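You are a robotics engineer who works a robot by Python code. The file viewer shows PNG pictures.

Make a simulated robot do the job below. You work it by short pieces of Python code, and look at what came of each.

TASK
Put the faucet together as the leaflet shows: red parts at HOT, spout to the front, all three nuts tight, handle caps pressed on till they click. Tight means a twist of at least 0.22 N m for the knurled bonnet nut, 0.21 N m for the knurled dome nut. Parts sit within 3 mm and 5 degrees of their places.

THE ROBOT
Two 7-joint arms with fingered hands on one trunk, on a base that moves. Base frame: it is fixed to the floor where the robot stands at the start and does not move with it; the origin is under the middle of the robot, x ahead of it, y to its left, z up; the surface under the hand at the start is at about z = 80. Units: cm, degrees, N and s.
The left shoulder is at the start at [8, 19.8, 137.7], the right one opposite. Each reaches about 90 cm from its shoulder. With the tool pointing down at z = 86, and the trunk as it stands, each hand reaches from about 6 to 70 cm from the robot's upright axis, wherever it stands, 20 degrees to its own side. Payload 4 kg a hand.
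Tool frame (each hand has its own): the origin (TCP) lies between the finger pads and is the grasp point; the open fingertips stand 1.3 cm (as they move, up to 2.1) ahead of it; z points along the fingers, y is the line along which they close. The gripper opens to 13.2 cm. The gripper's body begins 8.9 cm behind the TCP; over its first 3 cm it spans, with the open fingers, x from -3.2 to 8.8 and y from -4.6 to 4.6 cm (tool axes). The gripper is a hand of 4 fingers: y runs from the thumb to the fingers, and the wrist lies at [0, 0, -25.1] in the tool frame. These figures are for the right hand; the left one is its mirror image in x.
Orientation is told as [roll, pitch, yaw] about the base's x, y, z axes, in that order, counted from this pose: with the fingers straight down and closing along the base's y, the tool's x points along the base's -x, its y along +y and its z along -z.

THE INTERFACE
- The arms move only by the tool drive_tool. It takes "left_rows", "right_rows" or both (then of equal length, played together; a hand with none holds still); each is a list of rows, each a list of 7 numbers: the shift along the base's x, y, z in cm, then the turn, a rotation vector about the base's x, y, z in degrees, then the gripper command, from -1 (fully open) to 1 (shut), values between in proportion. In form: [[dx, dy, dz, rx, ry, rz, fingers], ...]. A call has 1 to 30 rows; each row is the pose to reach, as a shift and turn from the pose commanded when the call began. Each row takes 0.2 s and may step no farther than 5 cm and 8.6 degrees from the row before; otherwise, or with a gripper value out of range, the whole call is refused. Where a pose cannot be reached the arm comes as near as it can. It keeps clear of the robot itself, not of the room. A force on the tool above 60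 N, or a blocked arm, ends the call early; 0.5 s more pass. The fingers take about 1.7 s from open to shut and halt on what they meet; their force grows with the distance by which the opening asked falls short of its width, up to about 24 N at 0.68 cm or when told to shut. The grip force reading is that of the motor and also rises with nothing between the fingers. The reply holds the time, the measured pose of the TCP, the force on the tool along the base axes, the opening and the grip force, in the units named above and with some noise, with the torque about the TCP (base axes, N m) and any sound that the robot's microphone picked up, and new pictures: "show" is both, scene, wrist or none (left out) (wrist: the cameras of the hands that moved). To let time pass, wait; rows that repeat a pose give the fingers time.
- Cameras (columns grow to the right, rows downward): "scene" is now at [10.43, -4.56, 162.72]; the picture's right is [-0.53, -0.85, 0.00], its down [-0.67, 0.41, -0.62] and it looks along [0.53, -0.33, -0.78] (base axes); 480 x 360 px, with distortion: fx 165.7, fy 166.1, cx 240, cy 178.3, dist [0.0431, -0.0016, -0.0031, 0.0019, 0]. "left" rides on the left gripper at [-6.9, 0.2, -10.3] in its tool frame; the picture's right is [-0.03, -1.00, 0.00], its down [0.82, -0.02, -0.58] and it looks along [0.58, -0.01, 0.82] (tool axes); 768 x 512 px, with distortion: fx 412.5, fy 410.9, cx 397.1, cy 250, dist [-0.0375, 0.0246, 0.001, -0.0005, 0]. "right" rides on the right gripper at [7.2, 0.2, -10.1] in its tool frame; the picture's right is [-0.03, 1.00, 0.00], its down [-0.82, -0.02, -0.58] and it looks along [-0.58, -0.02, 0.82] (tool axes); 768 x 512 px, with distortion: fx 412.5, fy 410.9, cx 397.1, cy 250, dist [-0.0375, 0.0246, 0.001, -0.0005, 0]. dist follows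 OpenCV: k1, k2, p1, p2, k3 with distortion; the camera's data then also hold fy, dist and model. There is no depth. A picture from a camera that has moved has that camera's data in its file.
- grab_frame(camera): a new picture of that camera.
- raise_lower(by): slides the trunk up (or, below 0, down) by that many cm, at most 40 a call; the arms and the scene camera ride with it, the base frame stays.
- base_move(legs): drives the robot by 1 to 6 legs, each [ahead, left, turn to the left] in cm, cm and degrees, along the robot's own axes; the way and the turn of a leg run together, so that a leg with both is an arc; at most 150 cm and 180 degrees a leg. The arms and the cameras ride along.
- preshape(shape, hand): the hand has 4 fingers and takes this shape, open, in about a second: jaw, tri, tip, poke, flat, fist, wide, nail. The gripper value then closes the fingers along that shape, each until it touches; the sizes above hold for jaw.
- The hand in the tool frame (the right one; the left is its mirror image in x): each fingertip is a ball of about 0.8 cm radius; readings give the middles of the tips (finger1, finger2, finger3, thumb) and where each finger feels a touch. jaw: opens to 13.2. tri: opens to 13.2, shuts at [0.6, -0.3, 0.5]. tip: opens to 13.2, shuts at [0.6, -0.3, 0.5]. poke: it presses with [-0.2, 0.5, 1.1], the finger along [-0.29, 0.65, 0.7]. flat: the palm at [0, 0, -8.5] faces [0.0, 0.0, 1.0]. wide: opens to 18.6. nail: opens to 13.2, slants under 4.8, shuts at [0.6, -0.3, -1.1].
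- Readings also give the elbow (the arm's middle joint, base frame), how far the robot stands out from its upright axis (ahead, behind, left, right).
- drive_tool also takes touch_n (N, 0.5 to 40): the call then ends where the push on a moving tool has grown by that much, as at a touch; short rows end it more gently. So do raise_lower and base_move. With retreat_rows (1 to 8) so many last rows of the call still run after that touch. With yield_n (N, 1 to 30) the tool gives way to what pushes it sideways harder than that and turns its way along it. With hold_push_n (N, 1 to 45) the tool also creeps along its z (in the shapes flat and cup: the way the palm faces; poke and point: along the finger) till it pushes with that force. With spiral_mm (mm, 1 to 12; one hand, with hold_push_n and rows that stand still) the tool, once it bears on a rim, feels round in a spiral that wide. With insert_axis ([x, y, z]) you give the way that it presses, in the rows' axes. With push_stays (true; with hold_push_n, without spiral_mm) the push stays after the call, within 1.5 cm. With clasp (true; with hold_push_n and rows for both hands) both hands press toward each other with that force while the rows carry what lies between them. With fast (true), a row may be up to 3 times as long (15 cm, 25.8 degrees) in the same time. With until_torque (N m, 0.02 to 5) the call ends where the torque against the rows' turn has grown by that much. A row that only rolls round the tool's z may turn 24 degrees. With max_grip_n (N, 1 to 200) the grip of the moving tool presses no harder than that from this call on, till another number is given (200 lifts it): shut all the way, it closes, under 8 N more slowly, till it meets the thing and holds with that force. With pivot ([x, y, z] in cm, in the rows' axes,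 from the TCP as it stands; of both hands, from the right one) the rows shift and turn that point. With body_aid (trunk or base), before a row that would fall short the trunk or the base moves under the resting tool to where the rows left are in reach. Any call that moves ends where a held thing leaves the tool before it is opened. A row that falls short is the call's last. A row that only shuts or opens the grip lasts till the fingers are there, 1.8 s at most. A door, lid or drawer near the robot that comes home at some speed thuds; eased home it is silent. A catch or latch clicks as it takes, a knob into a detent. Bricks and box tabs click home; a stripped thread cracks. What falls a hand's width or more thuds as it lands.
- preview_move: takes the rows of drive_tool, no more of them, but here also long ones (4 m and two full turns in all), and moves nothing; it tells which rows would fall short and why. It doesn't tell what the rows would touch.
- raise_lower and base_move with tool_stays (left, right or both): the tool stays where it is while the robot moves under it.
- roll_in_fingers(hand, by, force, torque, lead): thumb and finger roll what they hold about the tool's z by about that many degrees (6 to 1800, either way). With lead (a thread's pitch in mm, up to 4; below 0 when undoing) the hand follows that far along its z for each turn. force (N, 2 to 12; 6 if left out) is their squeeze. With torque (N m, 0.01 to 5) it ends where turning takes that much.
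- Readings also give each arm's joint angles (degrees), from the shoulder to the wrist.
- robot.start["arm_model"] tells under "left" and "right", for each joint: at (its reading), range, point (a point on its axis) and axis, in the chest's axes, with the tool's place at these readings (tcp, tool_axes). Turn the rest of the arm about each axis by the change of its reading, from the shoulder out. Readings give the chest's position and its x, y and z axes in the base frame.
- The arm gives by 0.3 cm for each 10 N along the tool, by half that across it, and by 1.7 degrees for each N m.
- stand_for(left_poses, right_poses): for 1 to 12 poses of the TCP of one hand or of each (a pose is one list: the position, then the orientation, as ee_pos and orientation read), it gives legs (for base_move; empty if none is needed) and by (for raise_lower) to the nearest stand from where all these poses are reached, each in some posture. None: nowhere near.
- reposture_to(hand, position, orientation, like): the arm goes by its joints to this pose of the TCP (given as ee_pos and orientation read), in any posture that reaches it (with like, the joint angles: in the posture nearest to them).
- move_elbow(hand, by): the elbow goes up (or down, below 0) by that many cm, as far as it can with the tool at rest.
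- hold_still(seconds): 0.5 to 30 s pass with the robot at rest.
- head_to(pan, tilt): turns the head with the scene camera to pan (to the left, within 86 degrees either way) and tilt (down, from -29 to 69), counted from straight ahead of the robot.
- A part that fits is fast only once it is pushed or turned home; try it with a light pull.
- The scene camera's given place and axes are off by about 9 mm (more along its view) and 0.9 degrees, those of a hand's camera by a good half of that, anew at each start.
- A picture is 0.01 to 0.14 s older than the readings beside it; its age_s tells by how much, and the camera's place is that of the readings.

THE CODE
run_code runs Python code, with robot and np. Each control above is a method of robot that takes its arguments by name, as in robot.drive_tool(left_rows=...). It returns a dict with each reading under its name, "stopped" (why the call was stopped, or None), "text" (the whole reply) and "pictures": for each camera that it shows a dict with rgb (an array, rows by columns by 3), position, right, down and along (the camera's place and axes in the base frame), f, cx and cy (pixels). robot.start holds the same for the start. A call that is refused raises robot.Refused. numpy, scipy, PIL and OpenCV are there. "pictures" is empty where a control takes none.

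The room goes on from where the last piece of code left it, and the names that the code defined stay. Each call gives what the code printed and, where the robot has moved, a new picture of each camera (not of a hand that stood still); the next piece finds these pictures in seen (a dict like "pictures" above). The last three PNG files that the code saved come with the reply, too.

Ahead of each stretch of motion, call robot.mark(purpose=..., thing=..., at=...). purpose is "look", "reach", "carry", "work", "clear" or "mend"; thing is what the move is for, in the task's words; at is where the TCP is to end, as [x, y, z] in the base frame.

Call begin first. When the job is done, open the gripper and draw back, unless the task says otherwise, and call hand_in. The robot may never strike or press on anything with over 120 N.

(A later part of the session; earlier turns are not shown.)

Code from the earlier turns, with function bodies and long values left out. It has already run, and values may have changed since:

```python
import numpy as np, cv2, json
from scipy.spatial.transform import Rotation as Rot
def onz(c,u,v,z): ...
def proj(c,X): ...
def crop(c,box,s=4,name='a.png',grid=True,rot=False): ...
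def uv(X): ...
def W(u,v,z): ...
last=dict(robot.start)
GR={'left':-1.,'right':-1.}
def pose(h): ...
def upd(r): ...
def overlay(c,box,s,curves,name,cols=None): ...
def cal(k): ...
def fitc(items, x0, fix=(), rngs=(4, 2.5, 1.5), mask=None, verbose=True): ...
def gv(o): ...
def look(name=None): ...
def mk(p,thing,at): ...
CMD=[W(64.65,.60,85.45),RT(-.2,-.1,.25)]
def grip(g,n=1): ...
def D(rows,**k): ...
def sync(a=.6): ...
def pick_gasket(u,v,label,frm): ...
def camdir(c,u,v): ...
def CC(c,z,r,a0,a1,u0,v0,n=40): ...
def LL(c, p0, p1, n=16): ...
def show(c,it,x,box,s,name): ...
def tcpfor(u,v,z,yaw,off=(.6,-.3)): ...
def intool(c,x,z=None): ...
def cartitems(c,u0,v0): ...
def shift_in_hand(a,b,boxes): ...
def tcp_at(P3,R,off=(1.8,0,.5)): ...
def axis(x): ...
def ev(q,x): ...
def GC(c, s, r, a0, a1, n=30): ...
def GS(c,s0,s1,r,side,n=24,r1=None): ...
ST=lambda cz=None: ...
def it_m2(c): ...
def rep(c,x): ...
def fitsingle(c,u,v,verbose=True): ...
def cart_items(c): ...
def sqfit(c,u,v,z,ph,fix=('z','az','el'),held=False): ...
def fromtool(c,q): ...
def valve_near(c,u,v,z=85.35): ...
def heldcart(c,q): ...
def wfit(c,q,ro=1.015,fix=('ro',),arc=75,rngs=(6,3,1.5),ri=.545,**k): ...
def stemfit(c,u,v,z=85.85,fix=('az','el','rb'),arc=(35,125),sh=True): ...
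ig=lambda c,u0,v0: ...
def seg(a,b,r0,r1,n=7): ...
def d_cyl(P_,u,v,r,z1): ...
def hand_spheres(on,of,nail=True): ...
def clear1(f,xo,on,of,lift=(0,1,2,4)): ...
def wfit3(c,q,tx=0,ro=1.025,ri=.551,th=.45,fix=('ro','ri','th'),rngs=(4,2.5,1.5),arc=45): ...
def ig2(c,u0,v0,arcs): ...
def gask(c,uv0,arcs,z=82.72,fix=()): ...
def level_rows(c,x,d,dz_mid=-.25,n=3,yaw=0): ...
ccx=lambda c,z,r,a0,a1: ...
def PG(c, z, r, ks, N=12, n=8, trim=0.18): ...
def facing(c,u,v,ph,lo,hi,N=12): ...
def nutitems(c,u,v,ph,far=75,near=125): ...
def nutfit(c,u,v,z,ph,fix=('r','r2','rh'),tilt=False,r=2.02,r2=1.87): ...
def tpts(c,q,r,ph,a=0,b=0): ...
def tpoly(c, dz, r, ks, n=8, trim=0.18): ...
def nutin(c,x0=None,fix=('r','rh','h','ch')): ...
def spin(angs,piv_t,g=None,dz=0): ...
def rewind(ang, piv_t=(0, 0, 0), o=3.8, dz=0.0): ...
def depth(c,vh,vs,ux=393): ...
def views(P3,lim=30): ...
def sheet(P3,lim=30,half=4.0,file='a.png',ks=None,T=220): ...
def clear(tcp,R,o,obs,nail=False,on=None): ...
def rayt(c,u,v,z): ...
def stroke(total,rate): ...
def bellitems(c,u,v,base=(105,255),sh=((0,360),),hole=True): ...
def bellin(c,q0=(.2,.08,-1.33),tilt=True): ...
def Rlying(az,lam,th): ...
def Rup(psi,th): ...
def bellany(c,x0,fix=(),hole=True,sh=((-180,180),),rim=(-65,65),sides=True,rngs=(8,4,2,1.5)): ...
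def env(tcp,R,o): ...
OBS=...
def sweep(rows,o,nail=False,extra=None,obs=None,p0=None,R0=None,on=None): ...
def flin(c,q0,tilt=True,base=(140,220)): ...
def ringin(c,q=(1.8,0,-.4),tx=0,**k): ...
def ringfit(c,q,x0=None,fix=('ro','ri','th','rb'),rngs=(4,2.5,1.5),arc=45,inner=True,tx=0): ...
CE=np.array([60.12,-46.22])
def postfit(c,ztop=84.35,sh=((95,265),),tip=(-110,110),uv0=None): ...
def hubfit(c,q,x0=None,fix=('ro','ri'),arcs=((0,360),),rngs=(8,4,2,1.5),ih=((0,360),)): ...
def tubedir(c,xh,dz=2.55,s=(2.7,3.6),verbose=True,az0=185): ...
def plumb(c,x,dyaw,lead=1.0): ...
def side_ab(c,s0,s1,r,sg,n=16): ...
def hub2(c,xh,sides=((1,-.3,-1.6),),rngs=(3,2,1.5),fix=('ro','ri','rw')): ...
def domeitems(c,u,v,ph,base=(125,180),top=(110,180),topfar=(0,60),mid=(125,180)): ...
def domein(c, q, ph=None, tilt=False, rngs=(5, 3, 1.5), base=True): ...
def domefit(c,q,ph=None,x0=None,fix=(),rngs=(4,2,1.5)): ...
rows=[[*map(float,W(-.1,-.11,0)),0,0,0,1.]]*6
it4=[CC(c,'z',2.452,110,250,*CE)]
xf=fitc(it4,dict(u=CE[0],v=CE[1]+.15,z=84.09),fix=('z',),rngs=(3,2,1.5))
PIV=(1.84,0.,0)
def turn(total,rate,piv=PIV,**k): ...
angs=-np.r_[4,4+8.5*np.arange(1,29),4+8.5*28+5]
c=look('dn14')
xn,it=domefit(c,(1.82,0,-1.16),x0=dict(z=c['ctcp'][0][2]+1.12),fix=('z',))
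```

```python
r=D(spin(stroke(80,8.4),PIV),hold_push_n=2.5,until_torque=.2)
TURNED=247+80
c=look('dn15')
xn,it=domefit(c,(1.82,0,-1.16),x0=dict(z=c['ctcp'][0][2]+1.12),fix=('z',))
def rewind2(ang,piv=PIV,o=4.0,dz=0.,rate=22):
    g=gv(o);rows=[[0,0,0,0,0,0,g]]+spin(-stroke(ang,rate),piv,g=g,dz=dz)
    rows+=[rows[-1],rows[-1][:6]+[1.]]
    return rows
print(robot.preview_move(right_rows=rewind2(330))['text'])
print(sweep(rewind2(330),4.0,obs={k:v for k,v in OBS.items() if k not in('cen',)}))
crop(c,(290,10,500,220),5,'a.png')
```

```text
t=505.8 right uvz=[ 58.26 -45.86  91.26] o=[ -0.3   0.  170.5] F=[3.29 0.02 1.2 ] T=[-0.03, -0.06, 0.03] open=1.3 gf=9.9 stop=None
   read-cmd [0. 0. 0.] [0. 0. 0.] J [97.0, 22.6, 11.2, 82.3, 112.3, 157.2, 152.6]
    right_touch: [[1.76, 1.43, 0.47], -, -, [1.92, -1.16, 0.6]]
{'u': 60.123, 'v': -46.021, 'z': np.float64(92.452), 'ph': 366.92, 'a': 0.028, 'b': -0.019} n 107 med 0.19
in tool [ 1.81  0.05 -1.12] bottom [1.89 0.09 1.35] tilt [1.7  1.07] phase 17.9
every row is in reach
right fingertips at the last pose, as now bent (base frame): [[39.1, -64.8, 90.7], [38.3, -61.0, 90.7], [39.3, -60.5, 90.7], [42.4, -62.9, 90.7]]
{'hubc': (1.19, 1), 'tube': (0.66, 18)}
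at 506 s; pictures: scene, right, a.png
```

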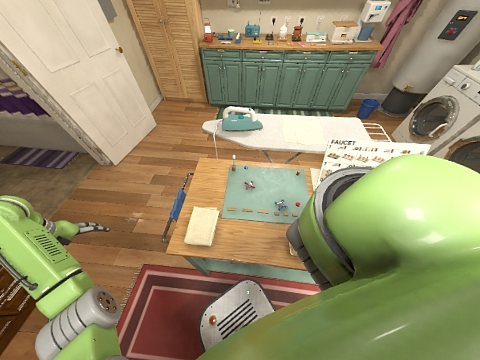

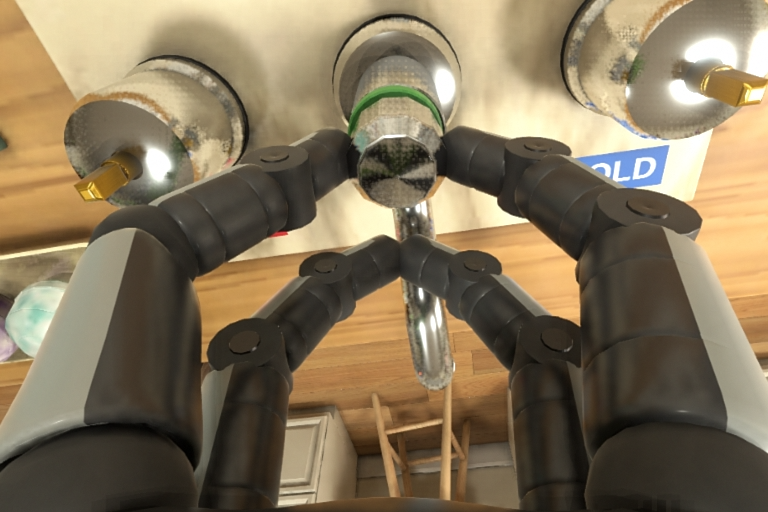

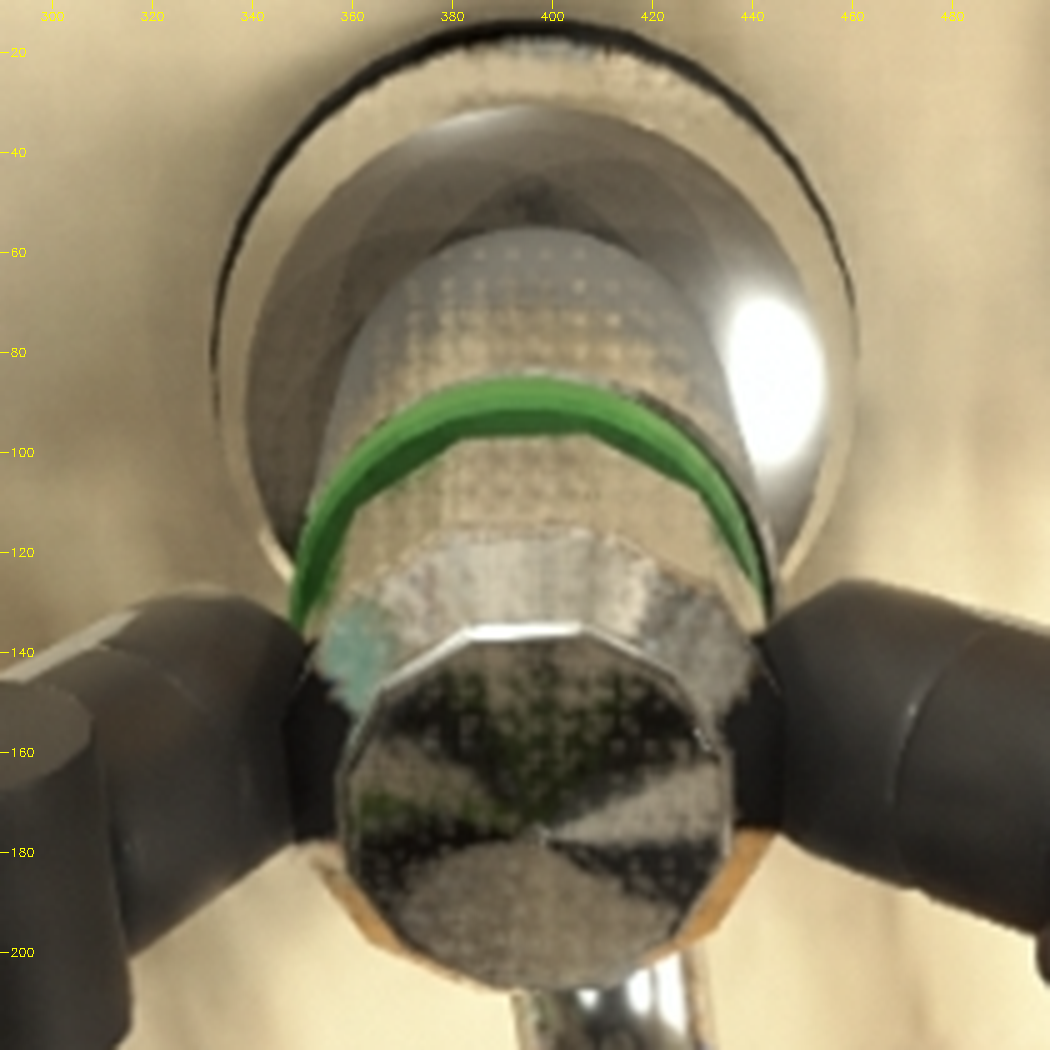

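```python
AX=np.array([60.1,-46.12]);PIV=(1.82,.03,0)
def orbit(angs,g,z=None,dz=0.,blend=3):
    p,R=CMD;rows=[];z=p[2] if z is None else z
    for i,a in enumerate(angs):
        Rr=Rot.from_euler('z',a,degrees=True).as_matrix();pv=R@np.array(PIV,float);pv[2]=0
        c0=p+pv;c1=W(AX[0],AX[1],z);w=min(1,(i+1)/blend)
        s=c0+(c1-c0)*w-Rr@pv-p;s[2]+=dz*a/angs[-1]
        rows.append([*map(float,s),0.,0.,float(a),float(g)])
    return rows
def back(ang,z=91.25,o=4.0):
    g=gv(o);rows=[[0,0,0,0,0,0,g]]+orbit(-stroke(ang,22),g,z=z);rows+=[rows[-1],rows[-1][:6]+[1.],rows[-1][:6]+[1.]]
    return rows
mk('work','dome nut',W(58.7,-45,91.25))
r=D(back(332),fast=True,max_grip_n=10);print(r['right_fingertips'])
c=look('dn16')
xn,it=domefit(c,(1.82,0,-1.16),x0=dict(z=92.45),fix=('z',))
crop(c,(290,10,500,220),5,'a.png')
```

```text
t=512.9 right uvz=[ 58.65 -45.06  91.15] o=[  0.    0.1 142.7] F=[-0.37 -0.45 -0.1 ] T=[0.01, -0.04, -0.01] open=1.9 gf=0.0 stop=None
   read-cmd [-0.02 -0.07 -0.1 ] [0.3 0.1 0.2] J [95.9, 0.7, 62.2, 41.1, 132.6, 130.7, -158.1]
    right_touch: [[1.73, 1.37, 0.42], -, -, -]
[[1.85, 2.13, 0.54], [-1.73, 1.36, 0.53], [-1.85, -0.88, 0.56], [1.93, -2.07, 0.57]]
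{'u': 60.116, 'v': -45.977, 'z': 92.45, 'ph': 337.151, 'a': 0.024, 'b': -0.024} n 120 med 0.21
in tool [ 1.83  0.06 -1.26] bottom [1.91 0.07 1.21] tilt [1.95 0.31] phase 15.7
at 513 s; pictures: scene, right, a.png
```

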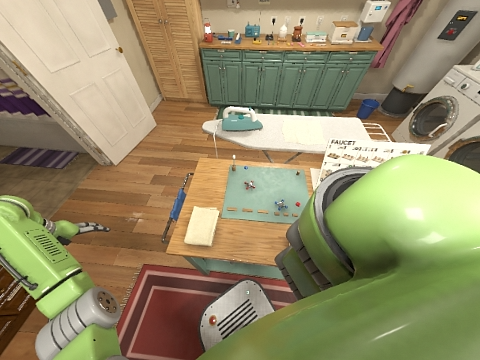

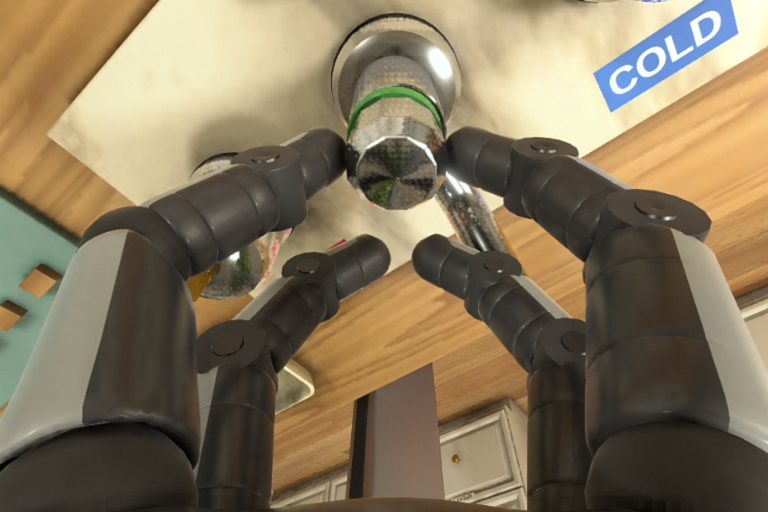

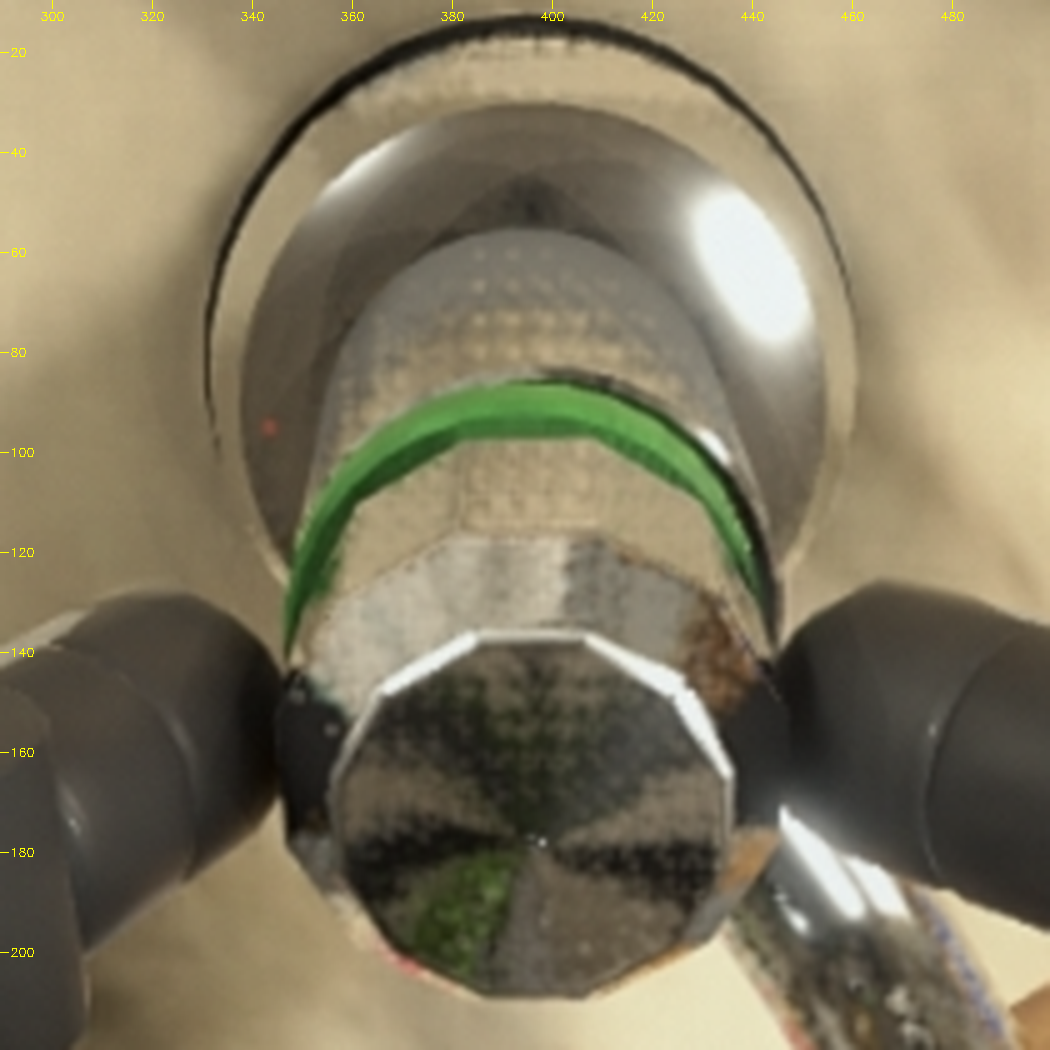

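```python
def fwd(total=330,rate=16,tq=.2,**k):
    rows=grip(1,2)+orbit(stroke(total,rate),1.,dz=-.11*total/360)
    y0=last['right_orientation'][2]
    r=D(rows,fast=rate>8.5,until_torque=tq,**k);print('turned',(y0-last['right_orientation'][2])%360,r['right_fingertips'])
    return r
mk('work','dome nut',W(58.3,-45.9,91.15))
r=fwd();TURNED+=330
c=look('dn17')
xn,it=domefit(c,(1.82,0,-1.16),x0=dict(z=92.35),fix=('z',))
crop(c,(290,10,500,220),5,'a.png')
```

```text
t=518.5 right uvz=[ 58.2  -45.77  91.08] o=[  0.2  -0.3 173. ] F=[ 0.67 -0.08  0.7 ] T=[-0.02, 0.03, 0.01] open=1.46 gf=10.3 stop=None
   read-cmd [-0.09  0.08 -0.07] [ 0.5 -0.3  0.5] J [96.8, 23.0, 10.0, 82.8, 112.5, 156.4, 150.8]
    right_touch: [[1.79, 1.5, 0.45], -, -, [1.94, -1.13, 0.43]]
turned 329.70000000000005 [[1.86, 2.02, 0.51], [-1.78, 0.68, 0.49], [-1.8, -0.46, 0.53], [1.92, -1.83, 0.48]]
{'u': 59.98, 'v': -45.961, 'z': 92.35, 'ph': 370.807, 'a': 0.037, 'b': -0.031} n 110 med 0.24
in tool [ 1.79  0.04 -1.23] bottom [1.9  0.1  1.24] tilt [2.53 1.5 ] phase 18.8
at 519 s; pictures: scene, right, a.png
```

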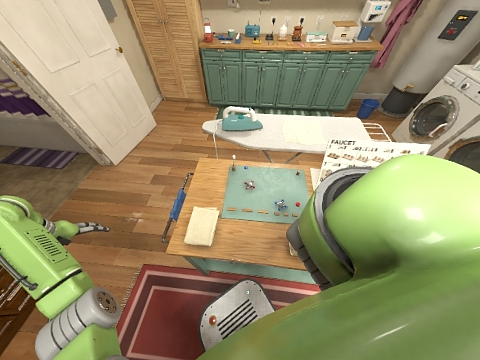

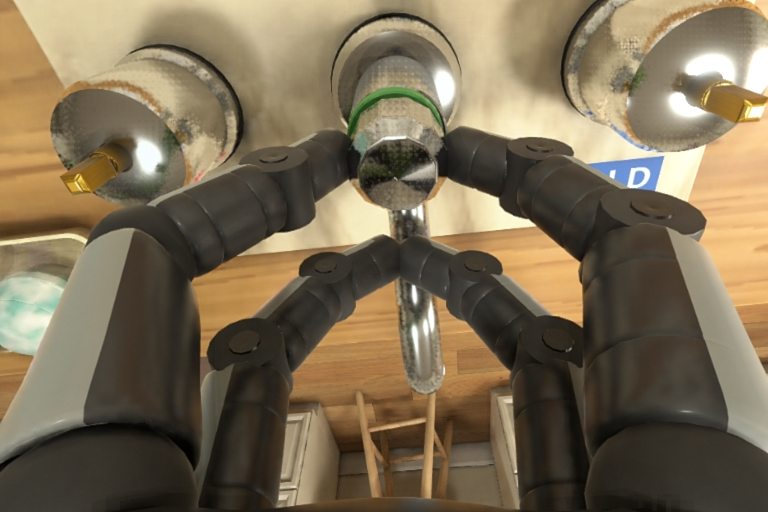

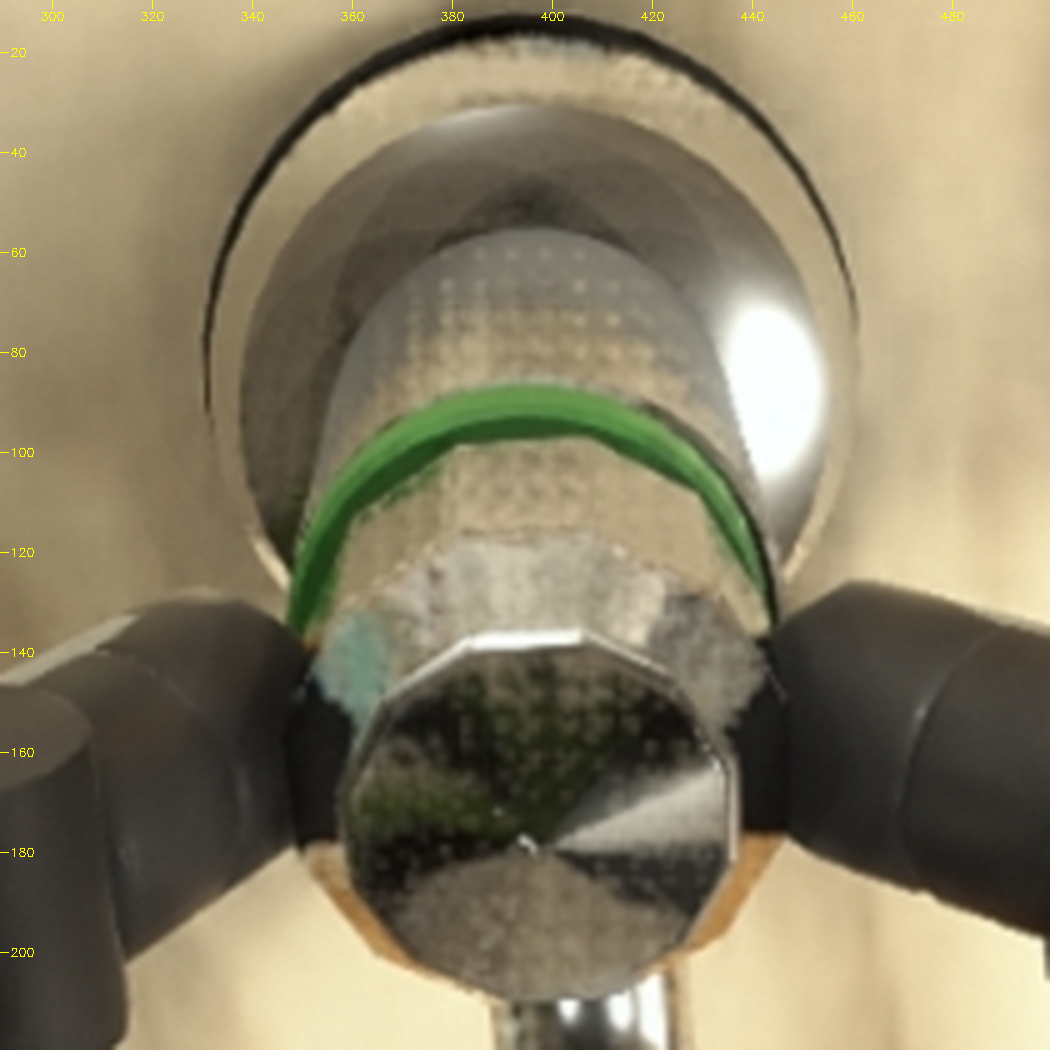

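```python
def back(ang,z=91.25,o=4.0):
    g=gv(o);rows=[[0,0,0,0,0,0,g]]+orbit(-stroke(ang,22),g,z=z);rows+=[rows[-1][:6]+[1.],rows[-1][:6]+[1.]]
    return rows
mk('work','dome nut',W(58.7,-45,91.25))
r=D(back(332),fast=True,max_grip_n=10)
if not r['stopped'] and 'out of reach' not in r['text']:
    mk('work','dome nut',W(58.3,-45.9,91.15))
    r=fwd(334);TURNED+=334
c=look('dn18')
xn,it=domefit(c,(1.82,0,-1.1),x0=dict(z=92.25),fix=('z',))
crop(c,(290,10,500,220),5,'a.png')
```

```text
t=524.6 right uvz=[ 58.56 -45.1   91.32] o=[  0.   -0.1 145.2] F=[-0.34 -0.23  0.5 ] T=[0.0, -0.05, 0.02] open=2.06 gf=0.0 stop=None
   read-cmd [-0.08 -0.06  0.07] [ 0.3 -0.1  0.7] J [96.1, 0.9, 61.9, 41.3, 132.4, 131.1, -160.8]
t=530.0 right uvz=[ 58.2  -45.77  91.18] o=[ -0.1  -0.2 170.6] F=[ 1.51 -0.94  0.2 ] T=[-0.01, 0.04, 0.01] open=1.35 gf=9.3 stop=None
   read-cmd [-0.11  0.02  0.03] [ 0.2 -0.2  0.1] J [96.7, 23.5, 9.1, 83.4, 112.2, 156.8, 152.9]
    right_touch: [[1.85, 1.33, 0.54], -, -, [1.92, -1.27, 0.52]]
turned 334.6 [[1.74, 1.92, 0.53], [-1.84, 0.66, 0.57], [-1.85, -0.31, 0.49], [1.78, -1.82, 0.58]]
{'u': 60.083, 'v': -45.918, 'z': 92.25, 'ph': 369.783, 'a': -0.005, 'b': -0.052} n 107 med 0.25
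in tool [ 1.85  0.02 -1.06] bottom [1.87 0.15 1.41] tilt [0.37 2.99] phase 20.3
at 530 s; pictures: scene, a.png
```

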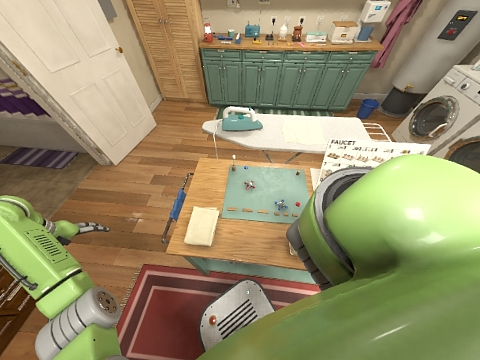

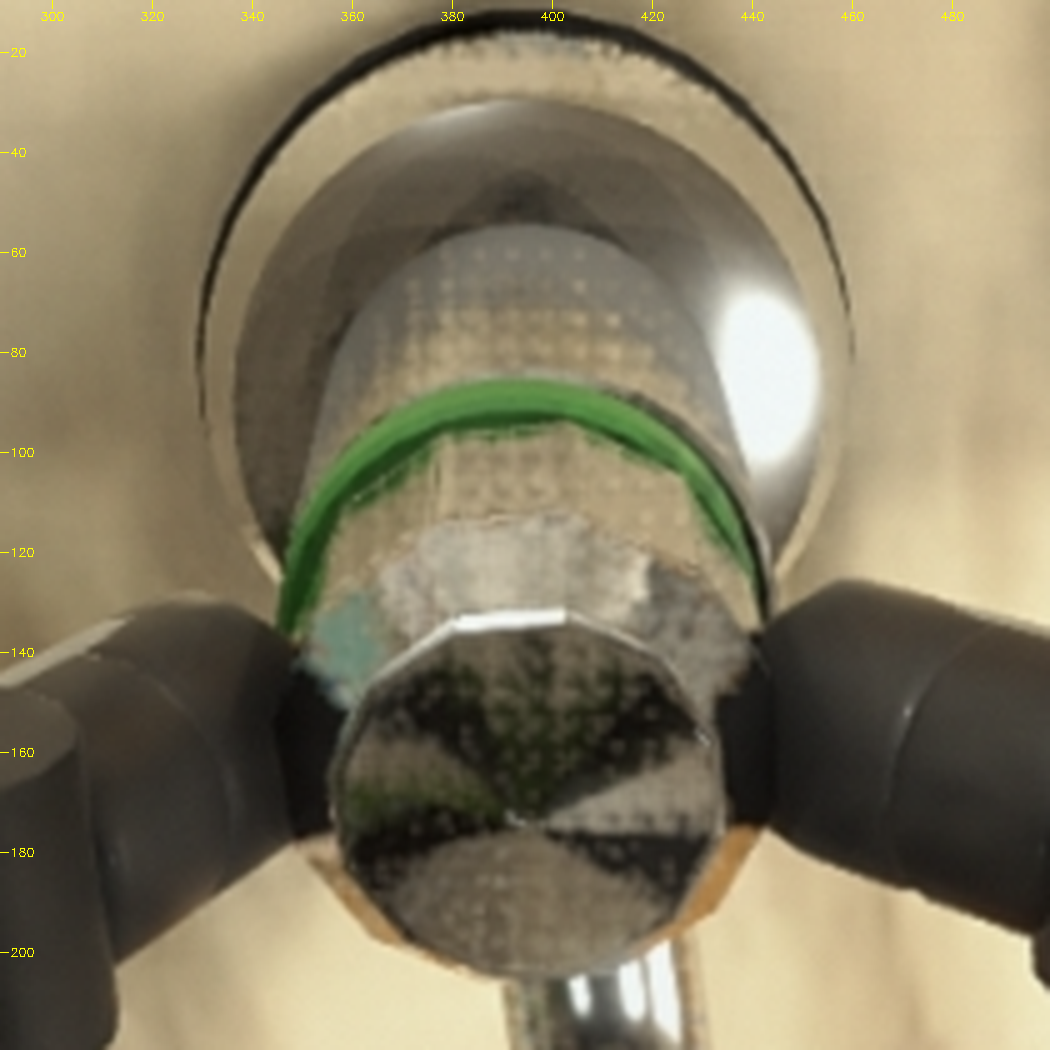

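```python
def nuth(n,z0):
    cc=cal(n);it4=[CC(cc,'z',2.452,110,250,*CE)]
    e=fromtool(cc,(1.85,.05,7));xf=fitc(it4,dict(u=e[0],v=e[1],z=84.09),fix=('z',),rngs=(3,2,1.5),verbose=False)
    u,v=xf['u'],xf['v'];ph=camdir(cc,u,v)+180+17
    it=PG(cc,'z-.33',1.04,facing(cc,u,v,ph,100,180))+PG(cc,'z-.33',1.04,facing(cc,u,v,ph,0,80))
    x=fitc(it,dict(u=u,v=v,z=z0,ph=ph),fix=('u','v'),rngs=(4,2,1.5),verbose=False)
    x2=fitc(it,dict(x),rngs=(2,1.5),verbose=False)
    print(n,'axis',round(u,2),round(v,2),'z on axis',round(x['z'],2),'free',round(x2['u']-u,2),round(x2['v']-v,2),round(x2['z'],2),'tcp',cc['ctcp'][0][2].round(2))
for n,z0 in (('dn13',92.6),('dn14',92.5),('dn15',92.45),('dn16',92.45),('dn17',92.35),('dn18',92.25)): nuth(n,z0)
from PIL import Image
ims=[Image.fromarray(cal(n)['rgb']).crop((340,70,450,140)).resize((880,560),Image.LANCZOS) for n in ('dn15','dn17','dn18')]
Image.fromarray(np.vstack([np.array(i)[:400] for i in ims])).save('a.png')
```

```text
dn13 axis 60.19 -46.06 z on axis 92.46 free 0.01 0.05 92.41 tcp 91.46
dn14 axis 59.85 -46.07 z on axis 92.59 free -0.01 0.06 92.69 tcp 91.43
dn15 axis 60.1 -46.07 z on axis 92.39 free 0.07 -0.01 92.54 tcp 91.33
dn16 axis 60.1 -46.01 z on axis 92.42 free 0.01 0.03 92.41 tcp 91.19
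dn17 axis 59.97 -46.03 z on axis 92.29 free 0.03 0.01 92.34 tcp 91.12
dn18 axis 60.05 -45.95 z on axis 92.17 free 0.09 -0.02 92.35 tcp 91.19
at 530 s; pictures: a.png
```

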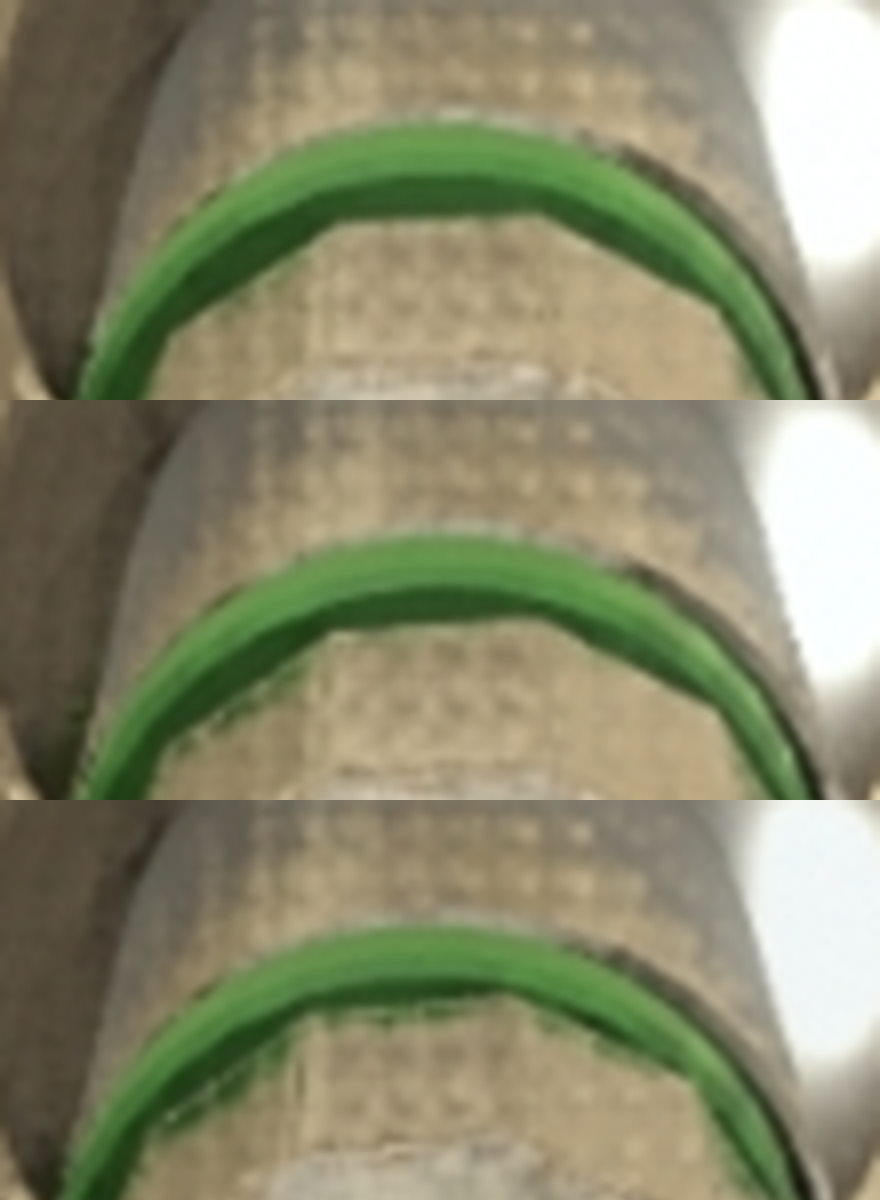

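```python
mk('work','dome nut',W(58.7,-45,91.1))
r=D(back(334,z=91.1),fast=True,max_grip_n=10)
if not r['stopped'] and 'out of reach' not in r['text']:
    mk('work','dome nut',W(58.3,-45.9,91.0))
    r=fwd(330,rate=12.6,tq=.14)
c=look('dn19')
xn,it=domefit(c,(1.82,0,-1.1),x0=dict(z=92.1),fix=('z',));nuth('dn19',92.1)
crop(c,(290,10,500,220),5,'a.png')
```

```text
t=536.1 right uvz=[ 58.52 -45.09  91.02] o=[ -0.1  -0.1 145.1] F=[-0.71 -0.68  0.  ] T=[0.0, -0.02, 0.01] open=1.96 gf=0.0 stop=None
   read-cmd [-0.11 -0.05 -0.08] [ 0.2 -0.1  0.6] J [96.0, 1.0, 60.9, 41.5, 133.0, 130.0, -160.1]
t=542.6 right uvz=[ 58.27 -45.99  90.83] o=[ -0.1  -0.3 174.7] F=[-0.11 -0.57  0.2 ] T=[0.02, 0.02, 0.01] open=1.35 gf=10.2 stop=None
   read-cmd [-0.02 -0.07 -0.17] [ 0.2 -0.3  0.2] J [96.9, 22.7, 10.4, 81.8, 114.7, 153.9, 151.1]
    right_touch: [[1.8, 1.34, 0.51], -, -, [1.91, -1.3, 0.51]]
turned 330.4 [[1.79, 2.01, 0.57], [-1.84, 0.57, 0.49], [-1.82, -0.42, 0.54], [1.81, -1.8, 0.56]]
{'u': 60.159, 'v': -46.168, 'z': 92.1, 'ph': 368.97, 'a': -0.026, 'b': 0.013} n 107 med 0.36
in tool [ 1.87  0.04 -1.07] bottom [1.81 0.01 1.4 ] tilt [-1.38 -0.57] phase 15.3
dn19 axis 60.1 -46.18 z on axis 92.0 free -0.0 0.03 91.97 tcp 91.04
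at 543 s; pictures: scene, right, a.png
```

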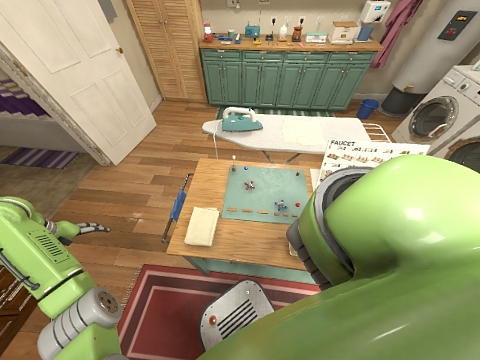

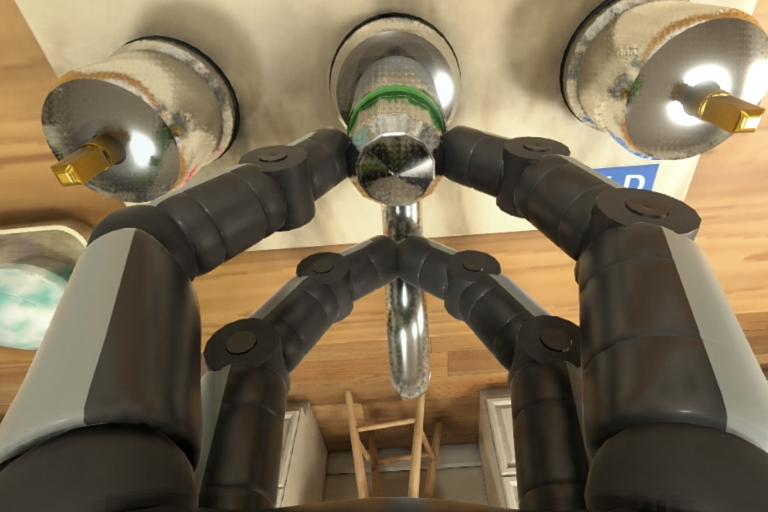

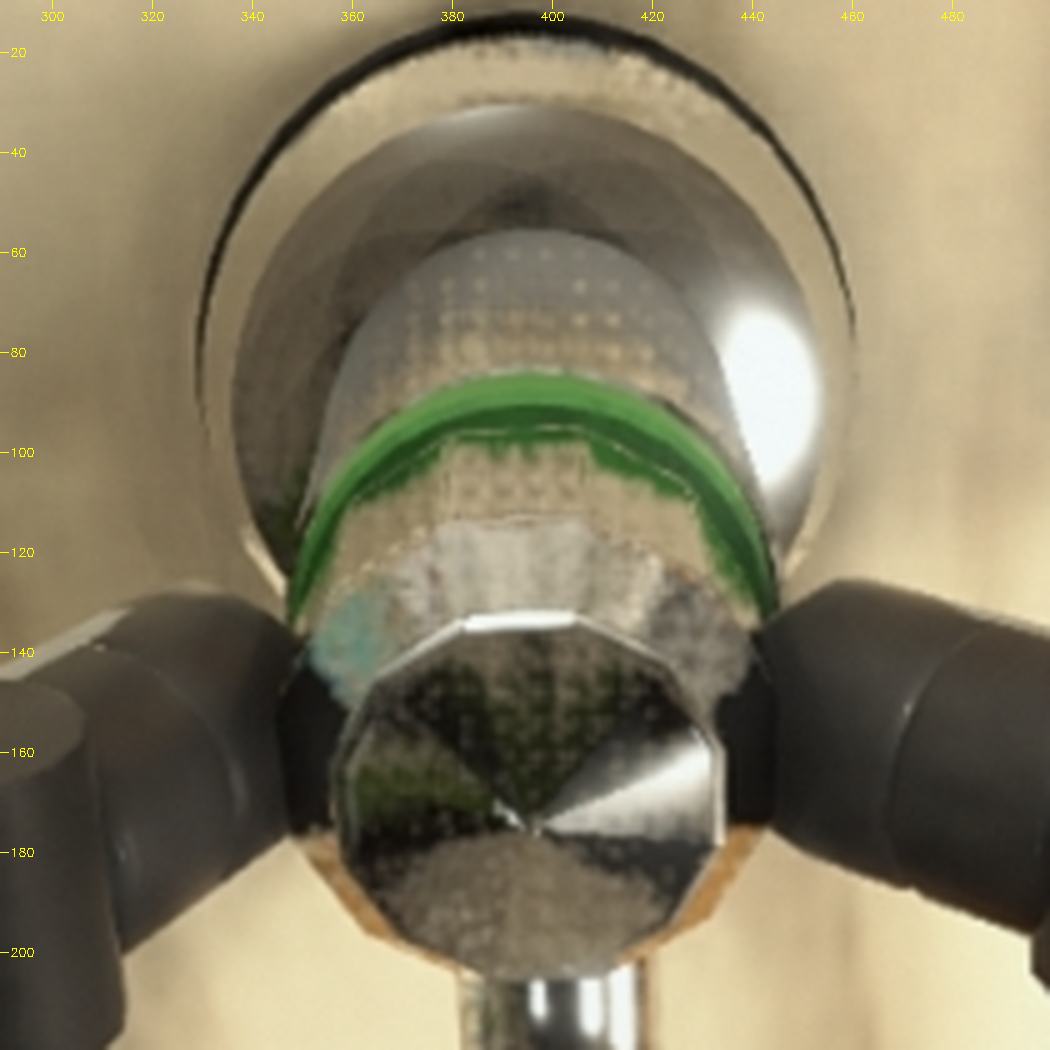

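```python
def spouthead(c,ax):
    # silhouette of the tube between rows 270..370
    out=[]
    g=cv2.GaussianBlur(c['rgb'].astype(float),(0,0),.8)
    return out
crop(c,(360,180,460,410),5,'b.png')
for px,py,z in ((408.5,378,88.0),(406,320,89.5)):
    P=uv(onz(c,px,py,z));print(P,np.degrees(np.arctan2(P[1]+46.18,P[0]-60.1))%360)
mk('work','dome nut',W(58.7,-45,91.0))
r=D(back(330,z=91.0),fast=True,max_grip_n=16)
if not r['stopped'] and 'out of reach' not in r['text']:
    mk('work','dome nut',W(61.5,-47,90.95))
    r=fwd(210,rate=8,tq=.12)
c=look('dn20')
xn,it=domefit(c,(1.82,0,-1.1),x0=dict(z=92.0),fix=('z',));nuth('dn20',92.0)
crop(c,(290,10,500,220),5,'a.png')
```

```text
[ 46.68 -45.45  88.  ] 176.89762767480735
[ 52.46 -45.81  89.5 ] 177.21673531195114
t=548.5 right uvz=[ 58.45 -45.11  90.98] o=[  0.3   0.  144.8] F=[0.24 0.51 0.6 ] T=[-0.03, 0.0, 0.0] open=1.56 gf=0.1 stop=None
   read-cmd [-0.19 -0.07 -0.02] [0.6 0.  0.3] J [95.9, 1.2, 59.9, 42.6, 132.6, 130.4, -160.0]
    right_touch: [[1.75, 1.42, 0.56], -, -, [1.88, -1.33, 0.52]]
t=555.9 right uvz=[ 61.89 -46.9   90.92] o=[ -0.1   0.  -19.3] F=[ 2.29 -0.45  0.2 ] T=[-0.04, -0.02, 0.05] open=1.38 gf=16.4 stop=stopped in row 25 (right hand): the torque grew by the amount asked; the commanded pose is now the measured one
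   read-cmd [0. 0. 0.] [0. 0. 0.] J [94.0, 19.2, 28.6, 60.9, 126.5, 139.5, -0.3]
    right_touch: [[1.78, 1.37, 0.58], -, -, [1.98, -1.3, 0.48]]
    stopped in row 25 (right hand): the torque grew by the amount asked; the commanded pose is now the measured one
turned 164.1 [[1.78, 1.96, 0.53], [-1.82, 0.5, 0.44], [-1.78, -0.46, 0.39], [1.88, -1.79, 0.53]]
{'u': 59.988, 'v': -46.367, 'z': 92.0, 'ph': 179.316, 'a': -0.06, 'b': -0.006} n 116 med 0.24
in tool [ 1.75 -0.04 -1.01] bottom [ 1.88 -0.1   1.46] tilt [ 3.08 -1.33] phase 20.0
dn20 axis 59.88 -46.32 z on axis 92.09 free 0.07 -0.03 91.95 tcp 90.99
at 556 s; pictures: scene, right, b.png, a.png
```

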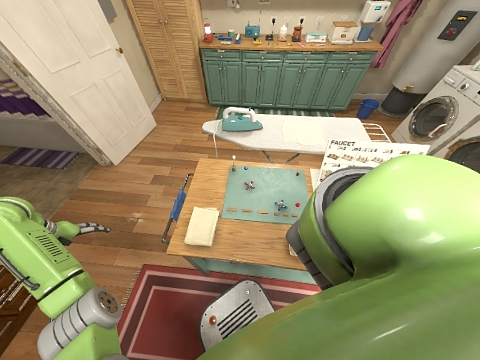

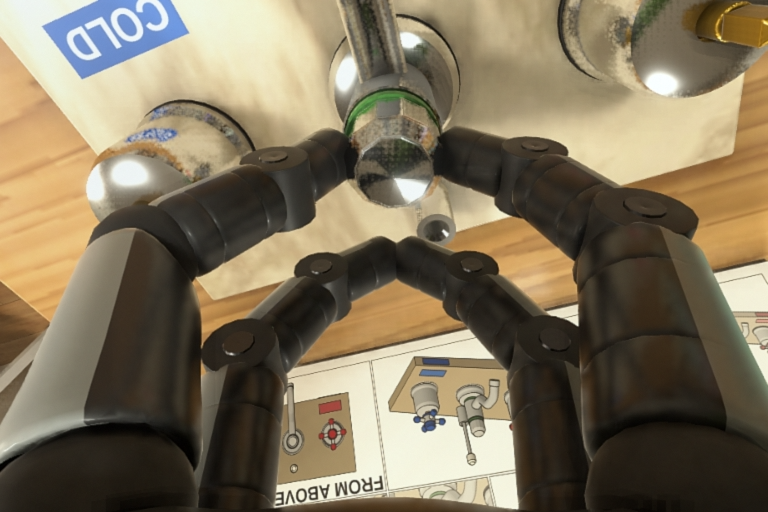

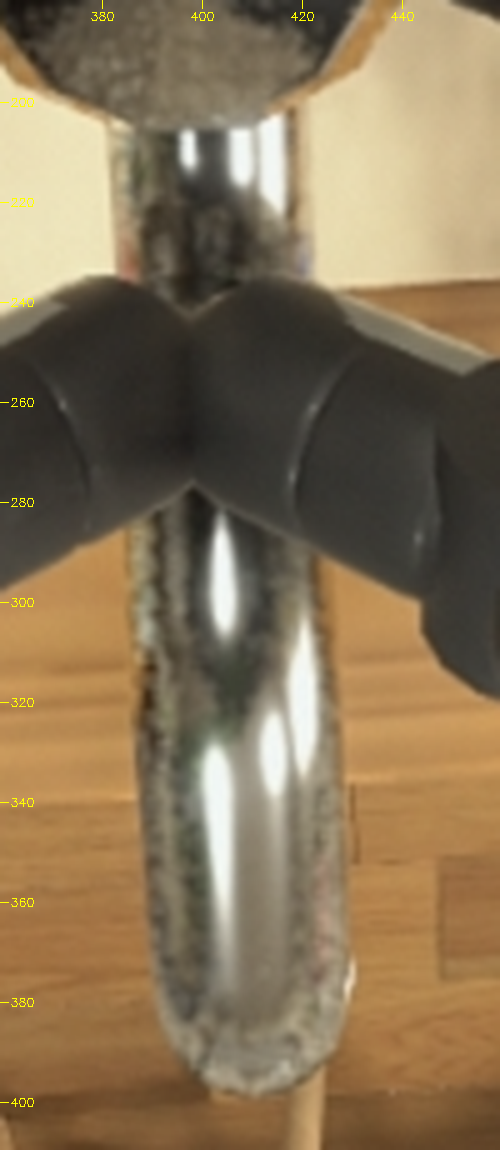

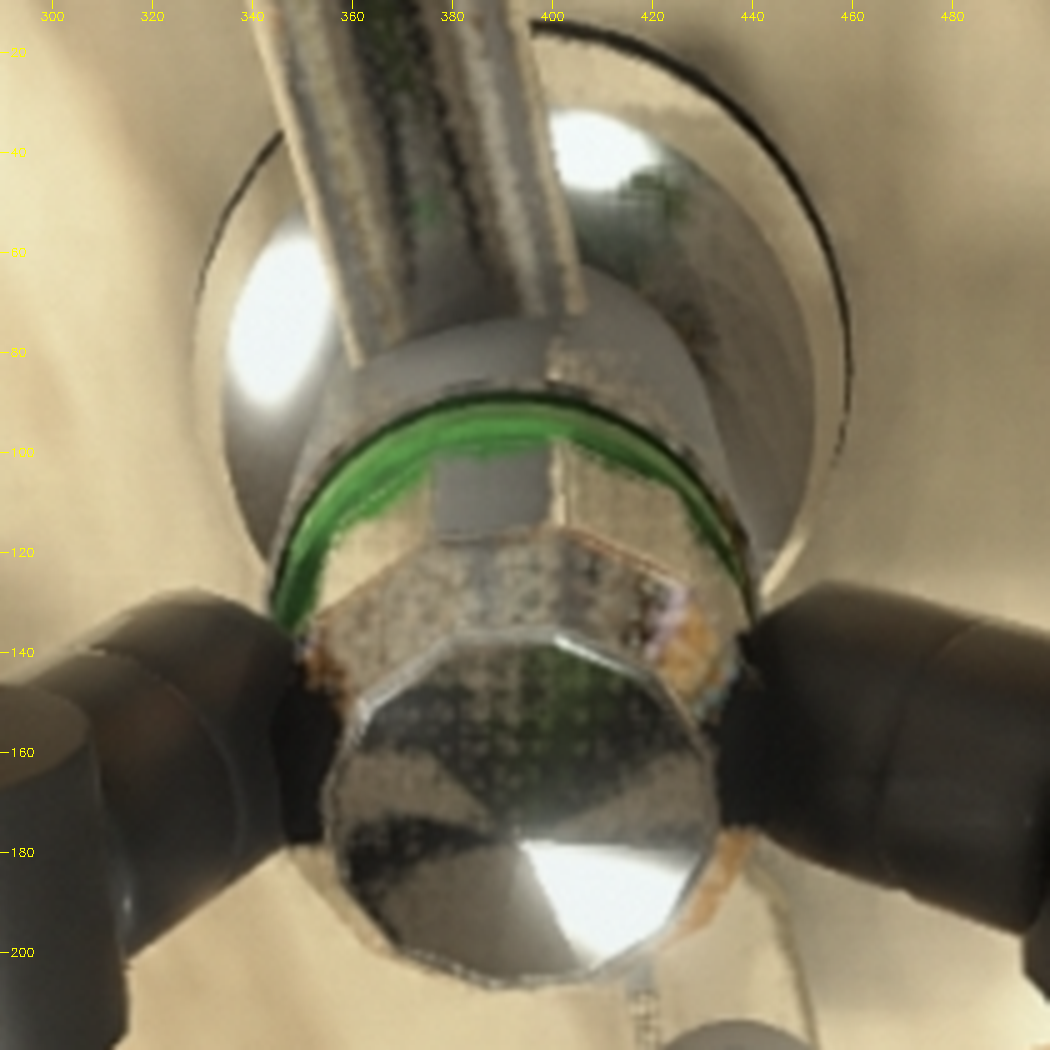

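```python
def tubeplane(cc,ax,rows=((205,236),(288,372)),az0=177.):
    # mid line of the tube: left and right edges per picture row, then the upright plane through the post's axis
    pass
for n in ('dn15','dn17','dn18','dn19'):
    cc=cal(n);print(n,np.round(uv(cc['position']),2))
cc=cal('dn19')
crop(cc,(35,140,125,200),10,'a.png');crop(cc,(680,80,768,145),10,'b.png');crop(cc,(370,280,450,405),8,'c.png')
```

```text
dn15 [ 64.62 -46.85 102.05]
dn17 [ 64.57 -46.57 101.82]
dn18 [ 64.58 -46.73 101.89]
dn19 [ 64.68 -46.64 101.74]
at 556 s; pictures: a.png, b.png, c.png
```

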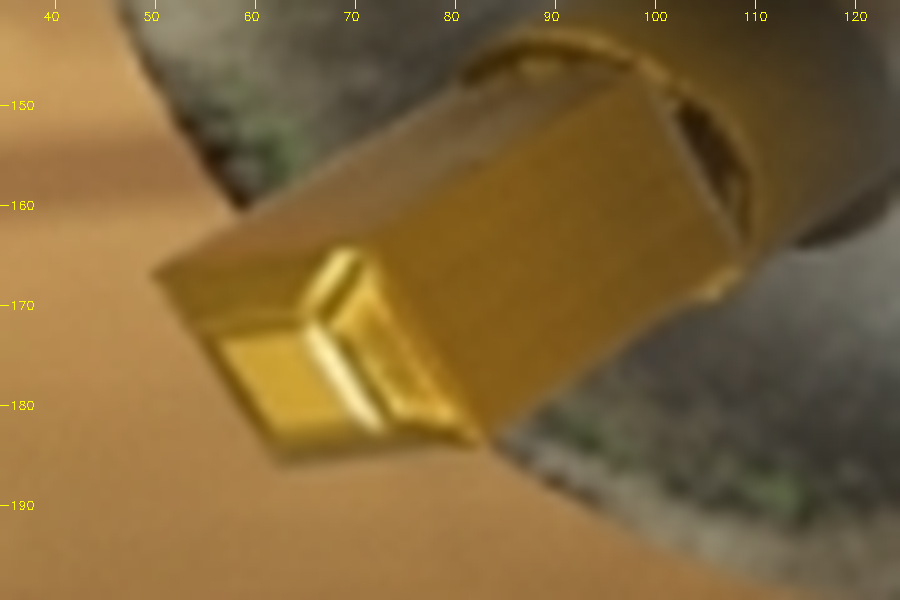

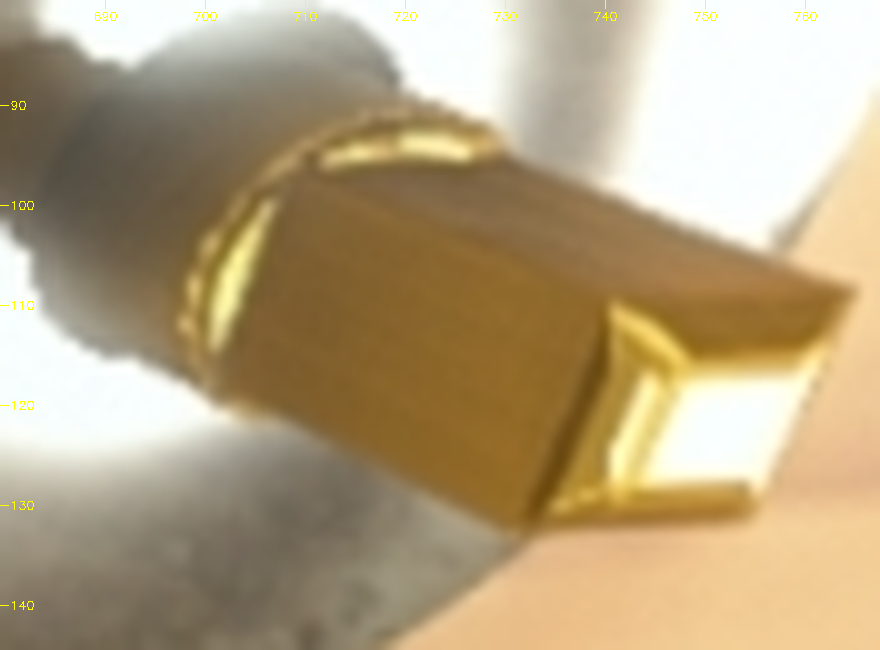

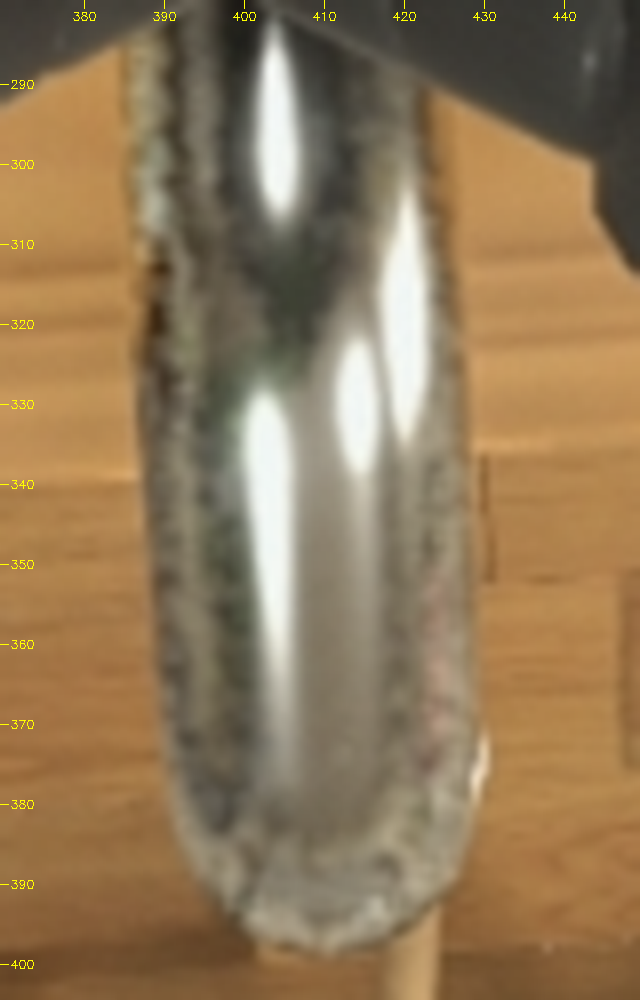

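```python
H=np.array([uv(onz(cc,*p,90.0)) for p in ((49.5,167),(71,164.5),(83,184),(62.5,186))]);C_=np.array([uv(onz(cc,*p,90.0)) for p in ((740,109.5),(765,108.5),(755,131.5),(731.5,132.5))])
print(H,C_,H.mean(0),C_.mean(0),sep='\n')
d=H.mean(0)-C_.mean(0);deck=np.degrees(np.arctan2(d[1],d[0]))-90;print('deck',deck,np.hypot(*d[:2]));M=(H.mean(0)+C_.mean(0))/2;print(M)
for S in (H,C_): print([round((np.degrees(np.arctan2(*(S[(i+1)%4]-S[i])[1::-1]))+45)%90-45,1) for i in range(4)])
for px,py,z in ((402,220,87.3),(405.3,300,89.3),(408,340,89.5),(410,370,89)):
    P=uv(onz(cc,px,py,z));print(P,np.degrees(np.arctan2(P[1]+46.18,P[0]-60.1))%360)
```

```text
[[ 60.67 -35.55  90.  ]
 [ 60.68 -36.25  90.  ]
 [ 60.01 -36.26  90.  ]
 [ 60.01 -35.58  90.  ]]
[[ 60.28 -56.09  90.  ]
 [ 60.23 -56.78  90.  ]
 [ 59.56 -56.77  90.  ]
 [ 59.6  -56.1   90.  ]]
[ 60.34 -35.91  90.  ]
[ 59.92 -56.43  90.  ]
deck -1.1867631650715822 20.52810322003571
[ 60.13 -46.17  90.  ]
[np.float64(0.6), np.float64(0.7), np.float64(-0.3), np.float64(2.2)]
[np.float64(-3.8), np.float64(-0.8), np.float64(-3.4), np.float64(0.6)]
[ 55.97 -46.01  87.3 ] 177.6899322793577
[ 53.39 -45.87  89.3 ] 177.34606855588947
[ 51.24 -45.79  89.5 ] 177.44838218837182
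[ 48.59 -45.66  89.  ] 177.4272707406475
at 556 s; pictures: none, as the robot has not moved
```

```python
xh=dict(u=59.88,v=-46.32,z=89.05,a=0,b=0)
xt,it=tubedir(c,xh,s=(1.8,2.9),az0=177.4);show(c,it,xt,(320,0,460,110),7,'a.png')
xt2,it=tubedir(c,xh,s=(2.5,3.6),az0=177.4)
```

```text
{'az': 173.341, 'r': 0.814} n 40 med 0.04
{'az': 174.386, 'r': 0.758} n 37 med 0.03
at 556 s; pictures: a.png
```

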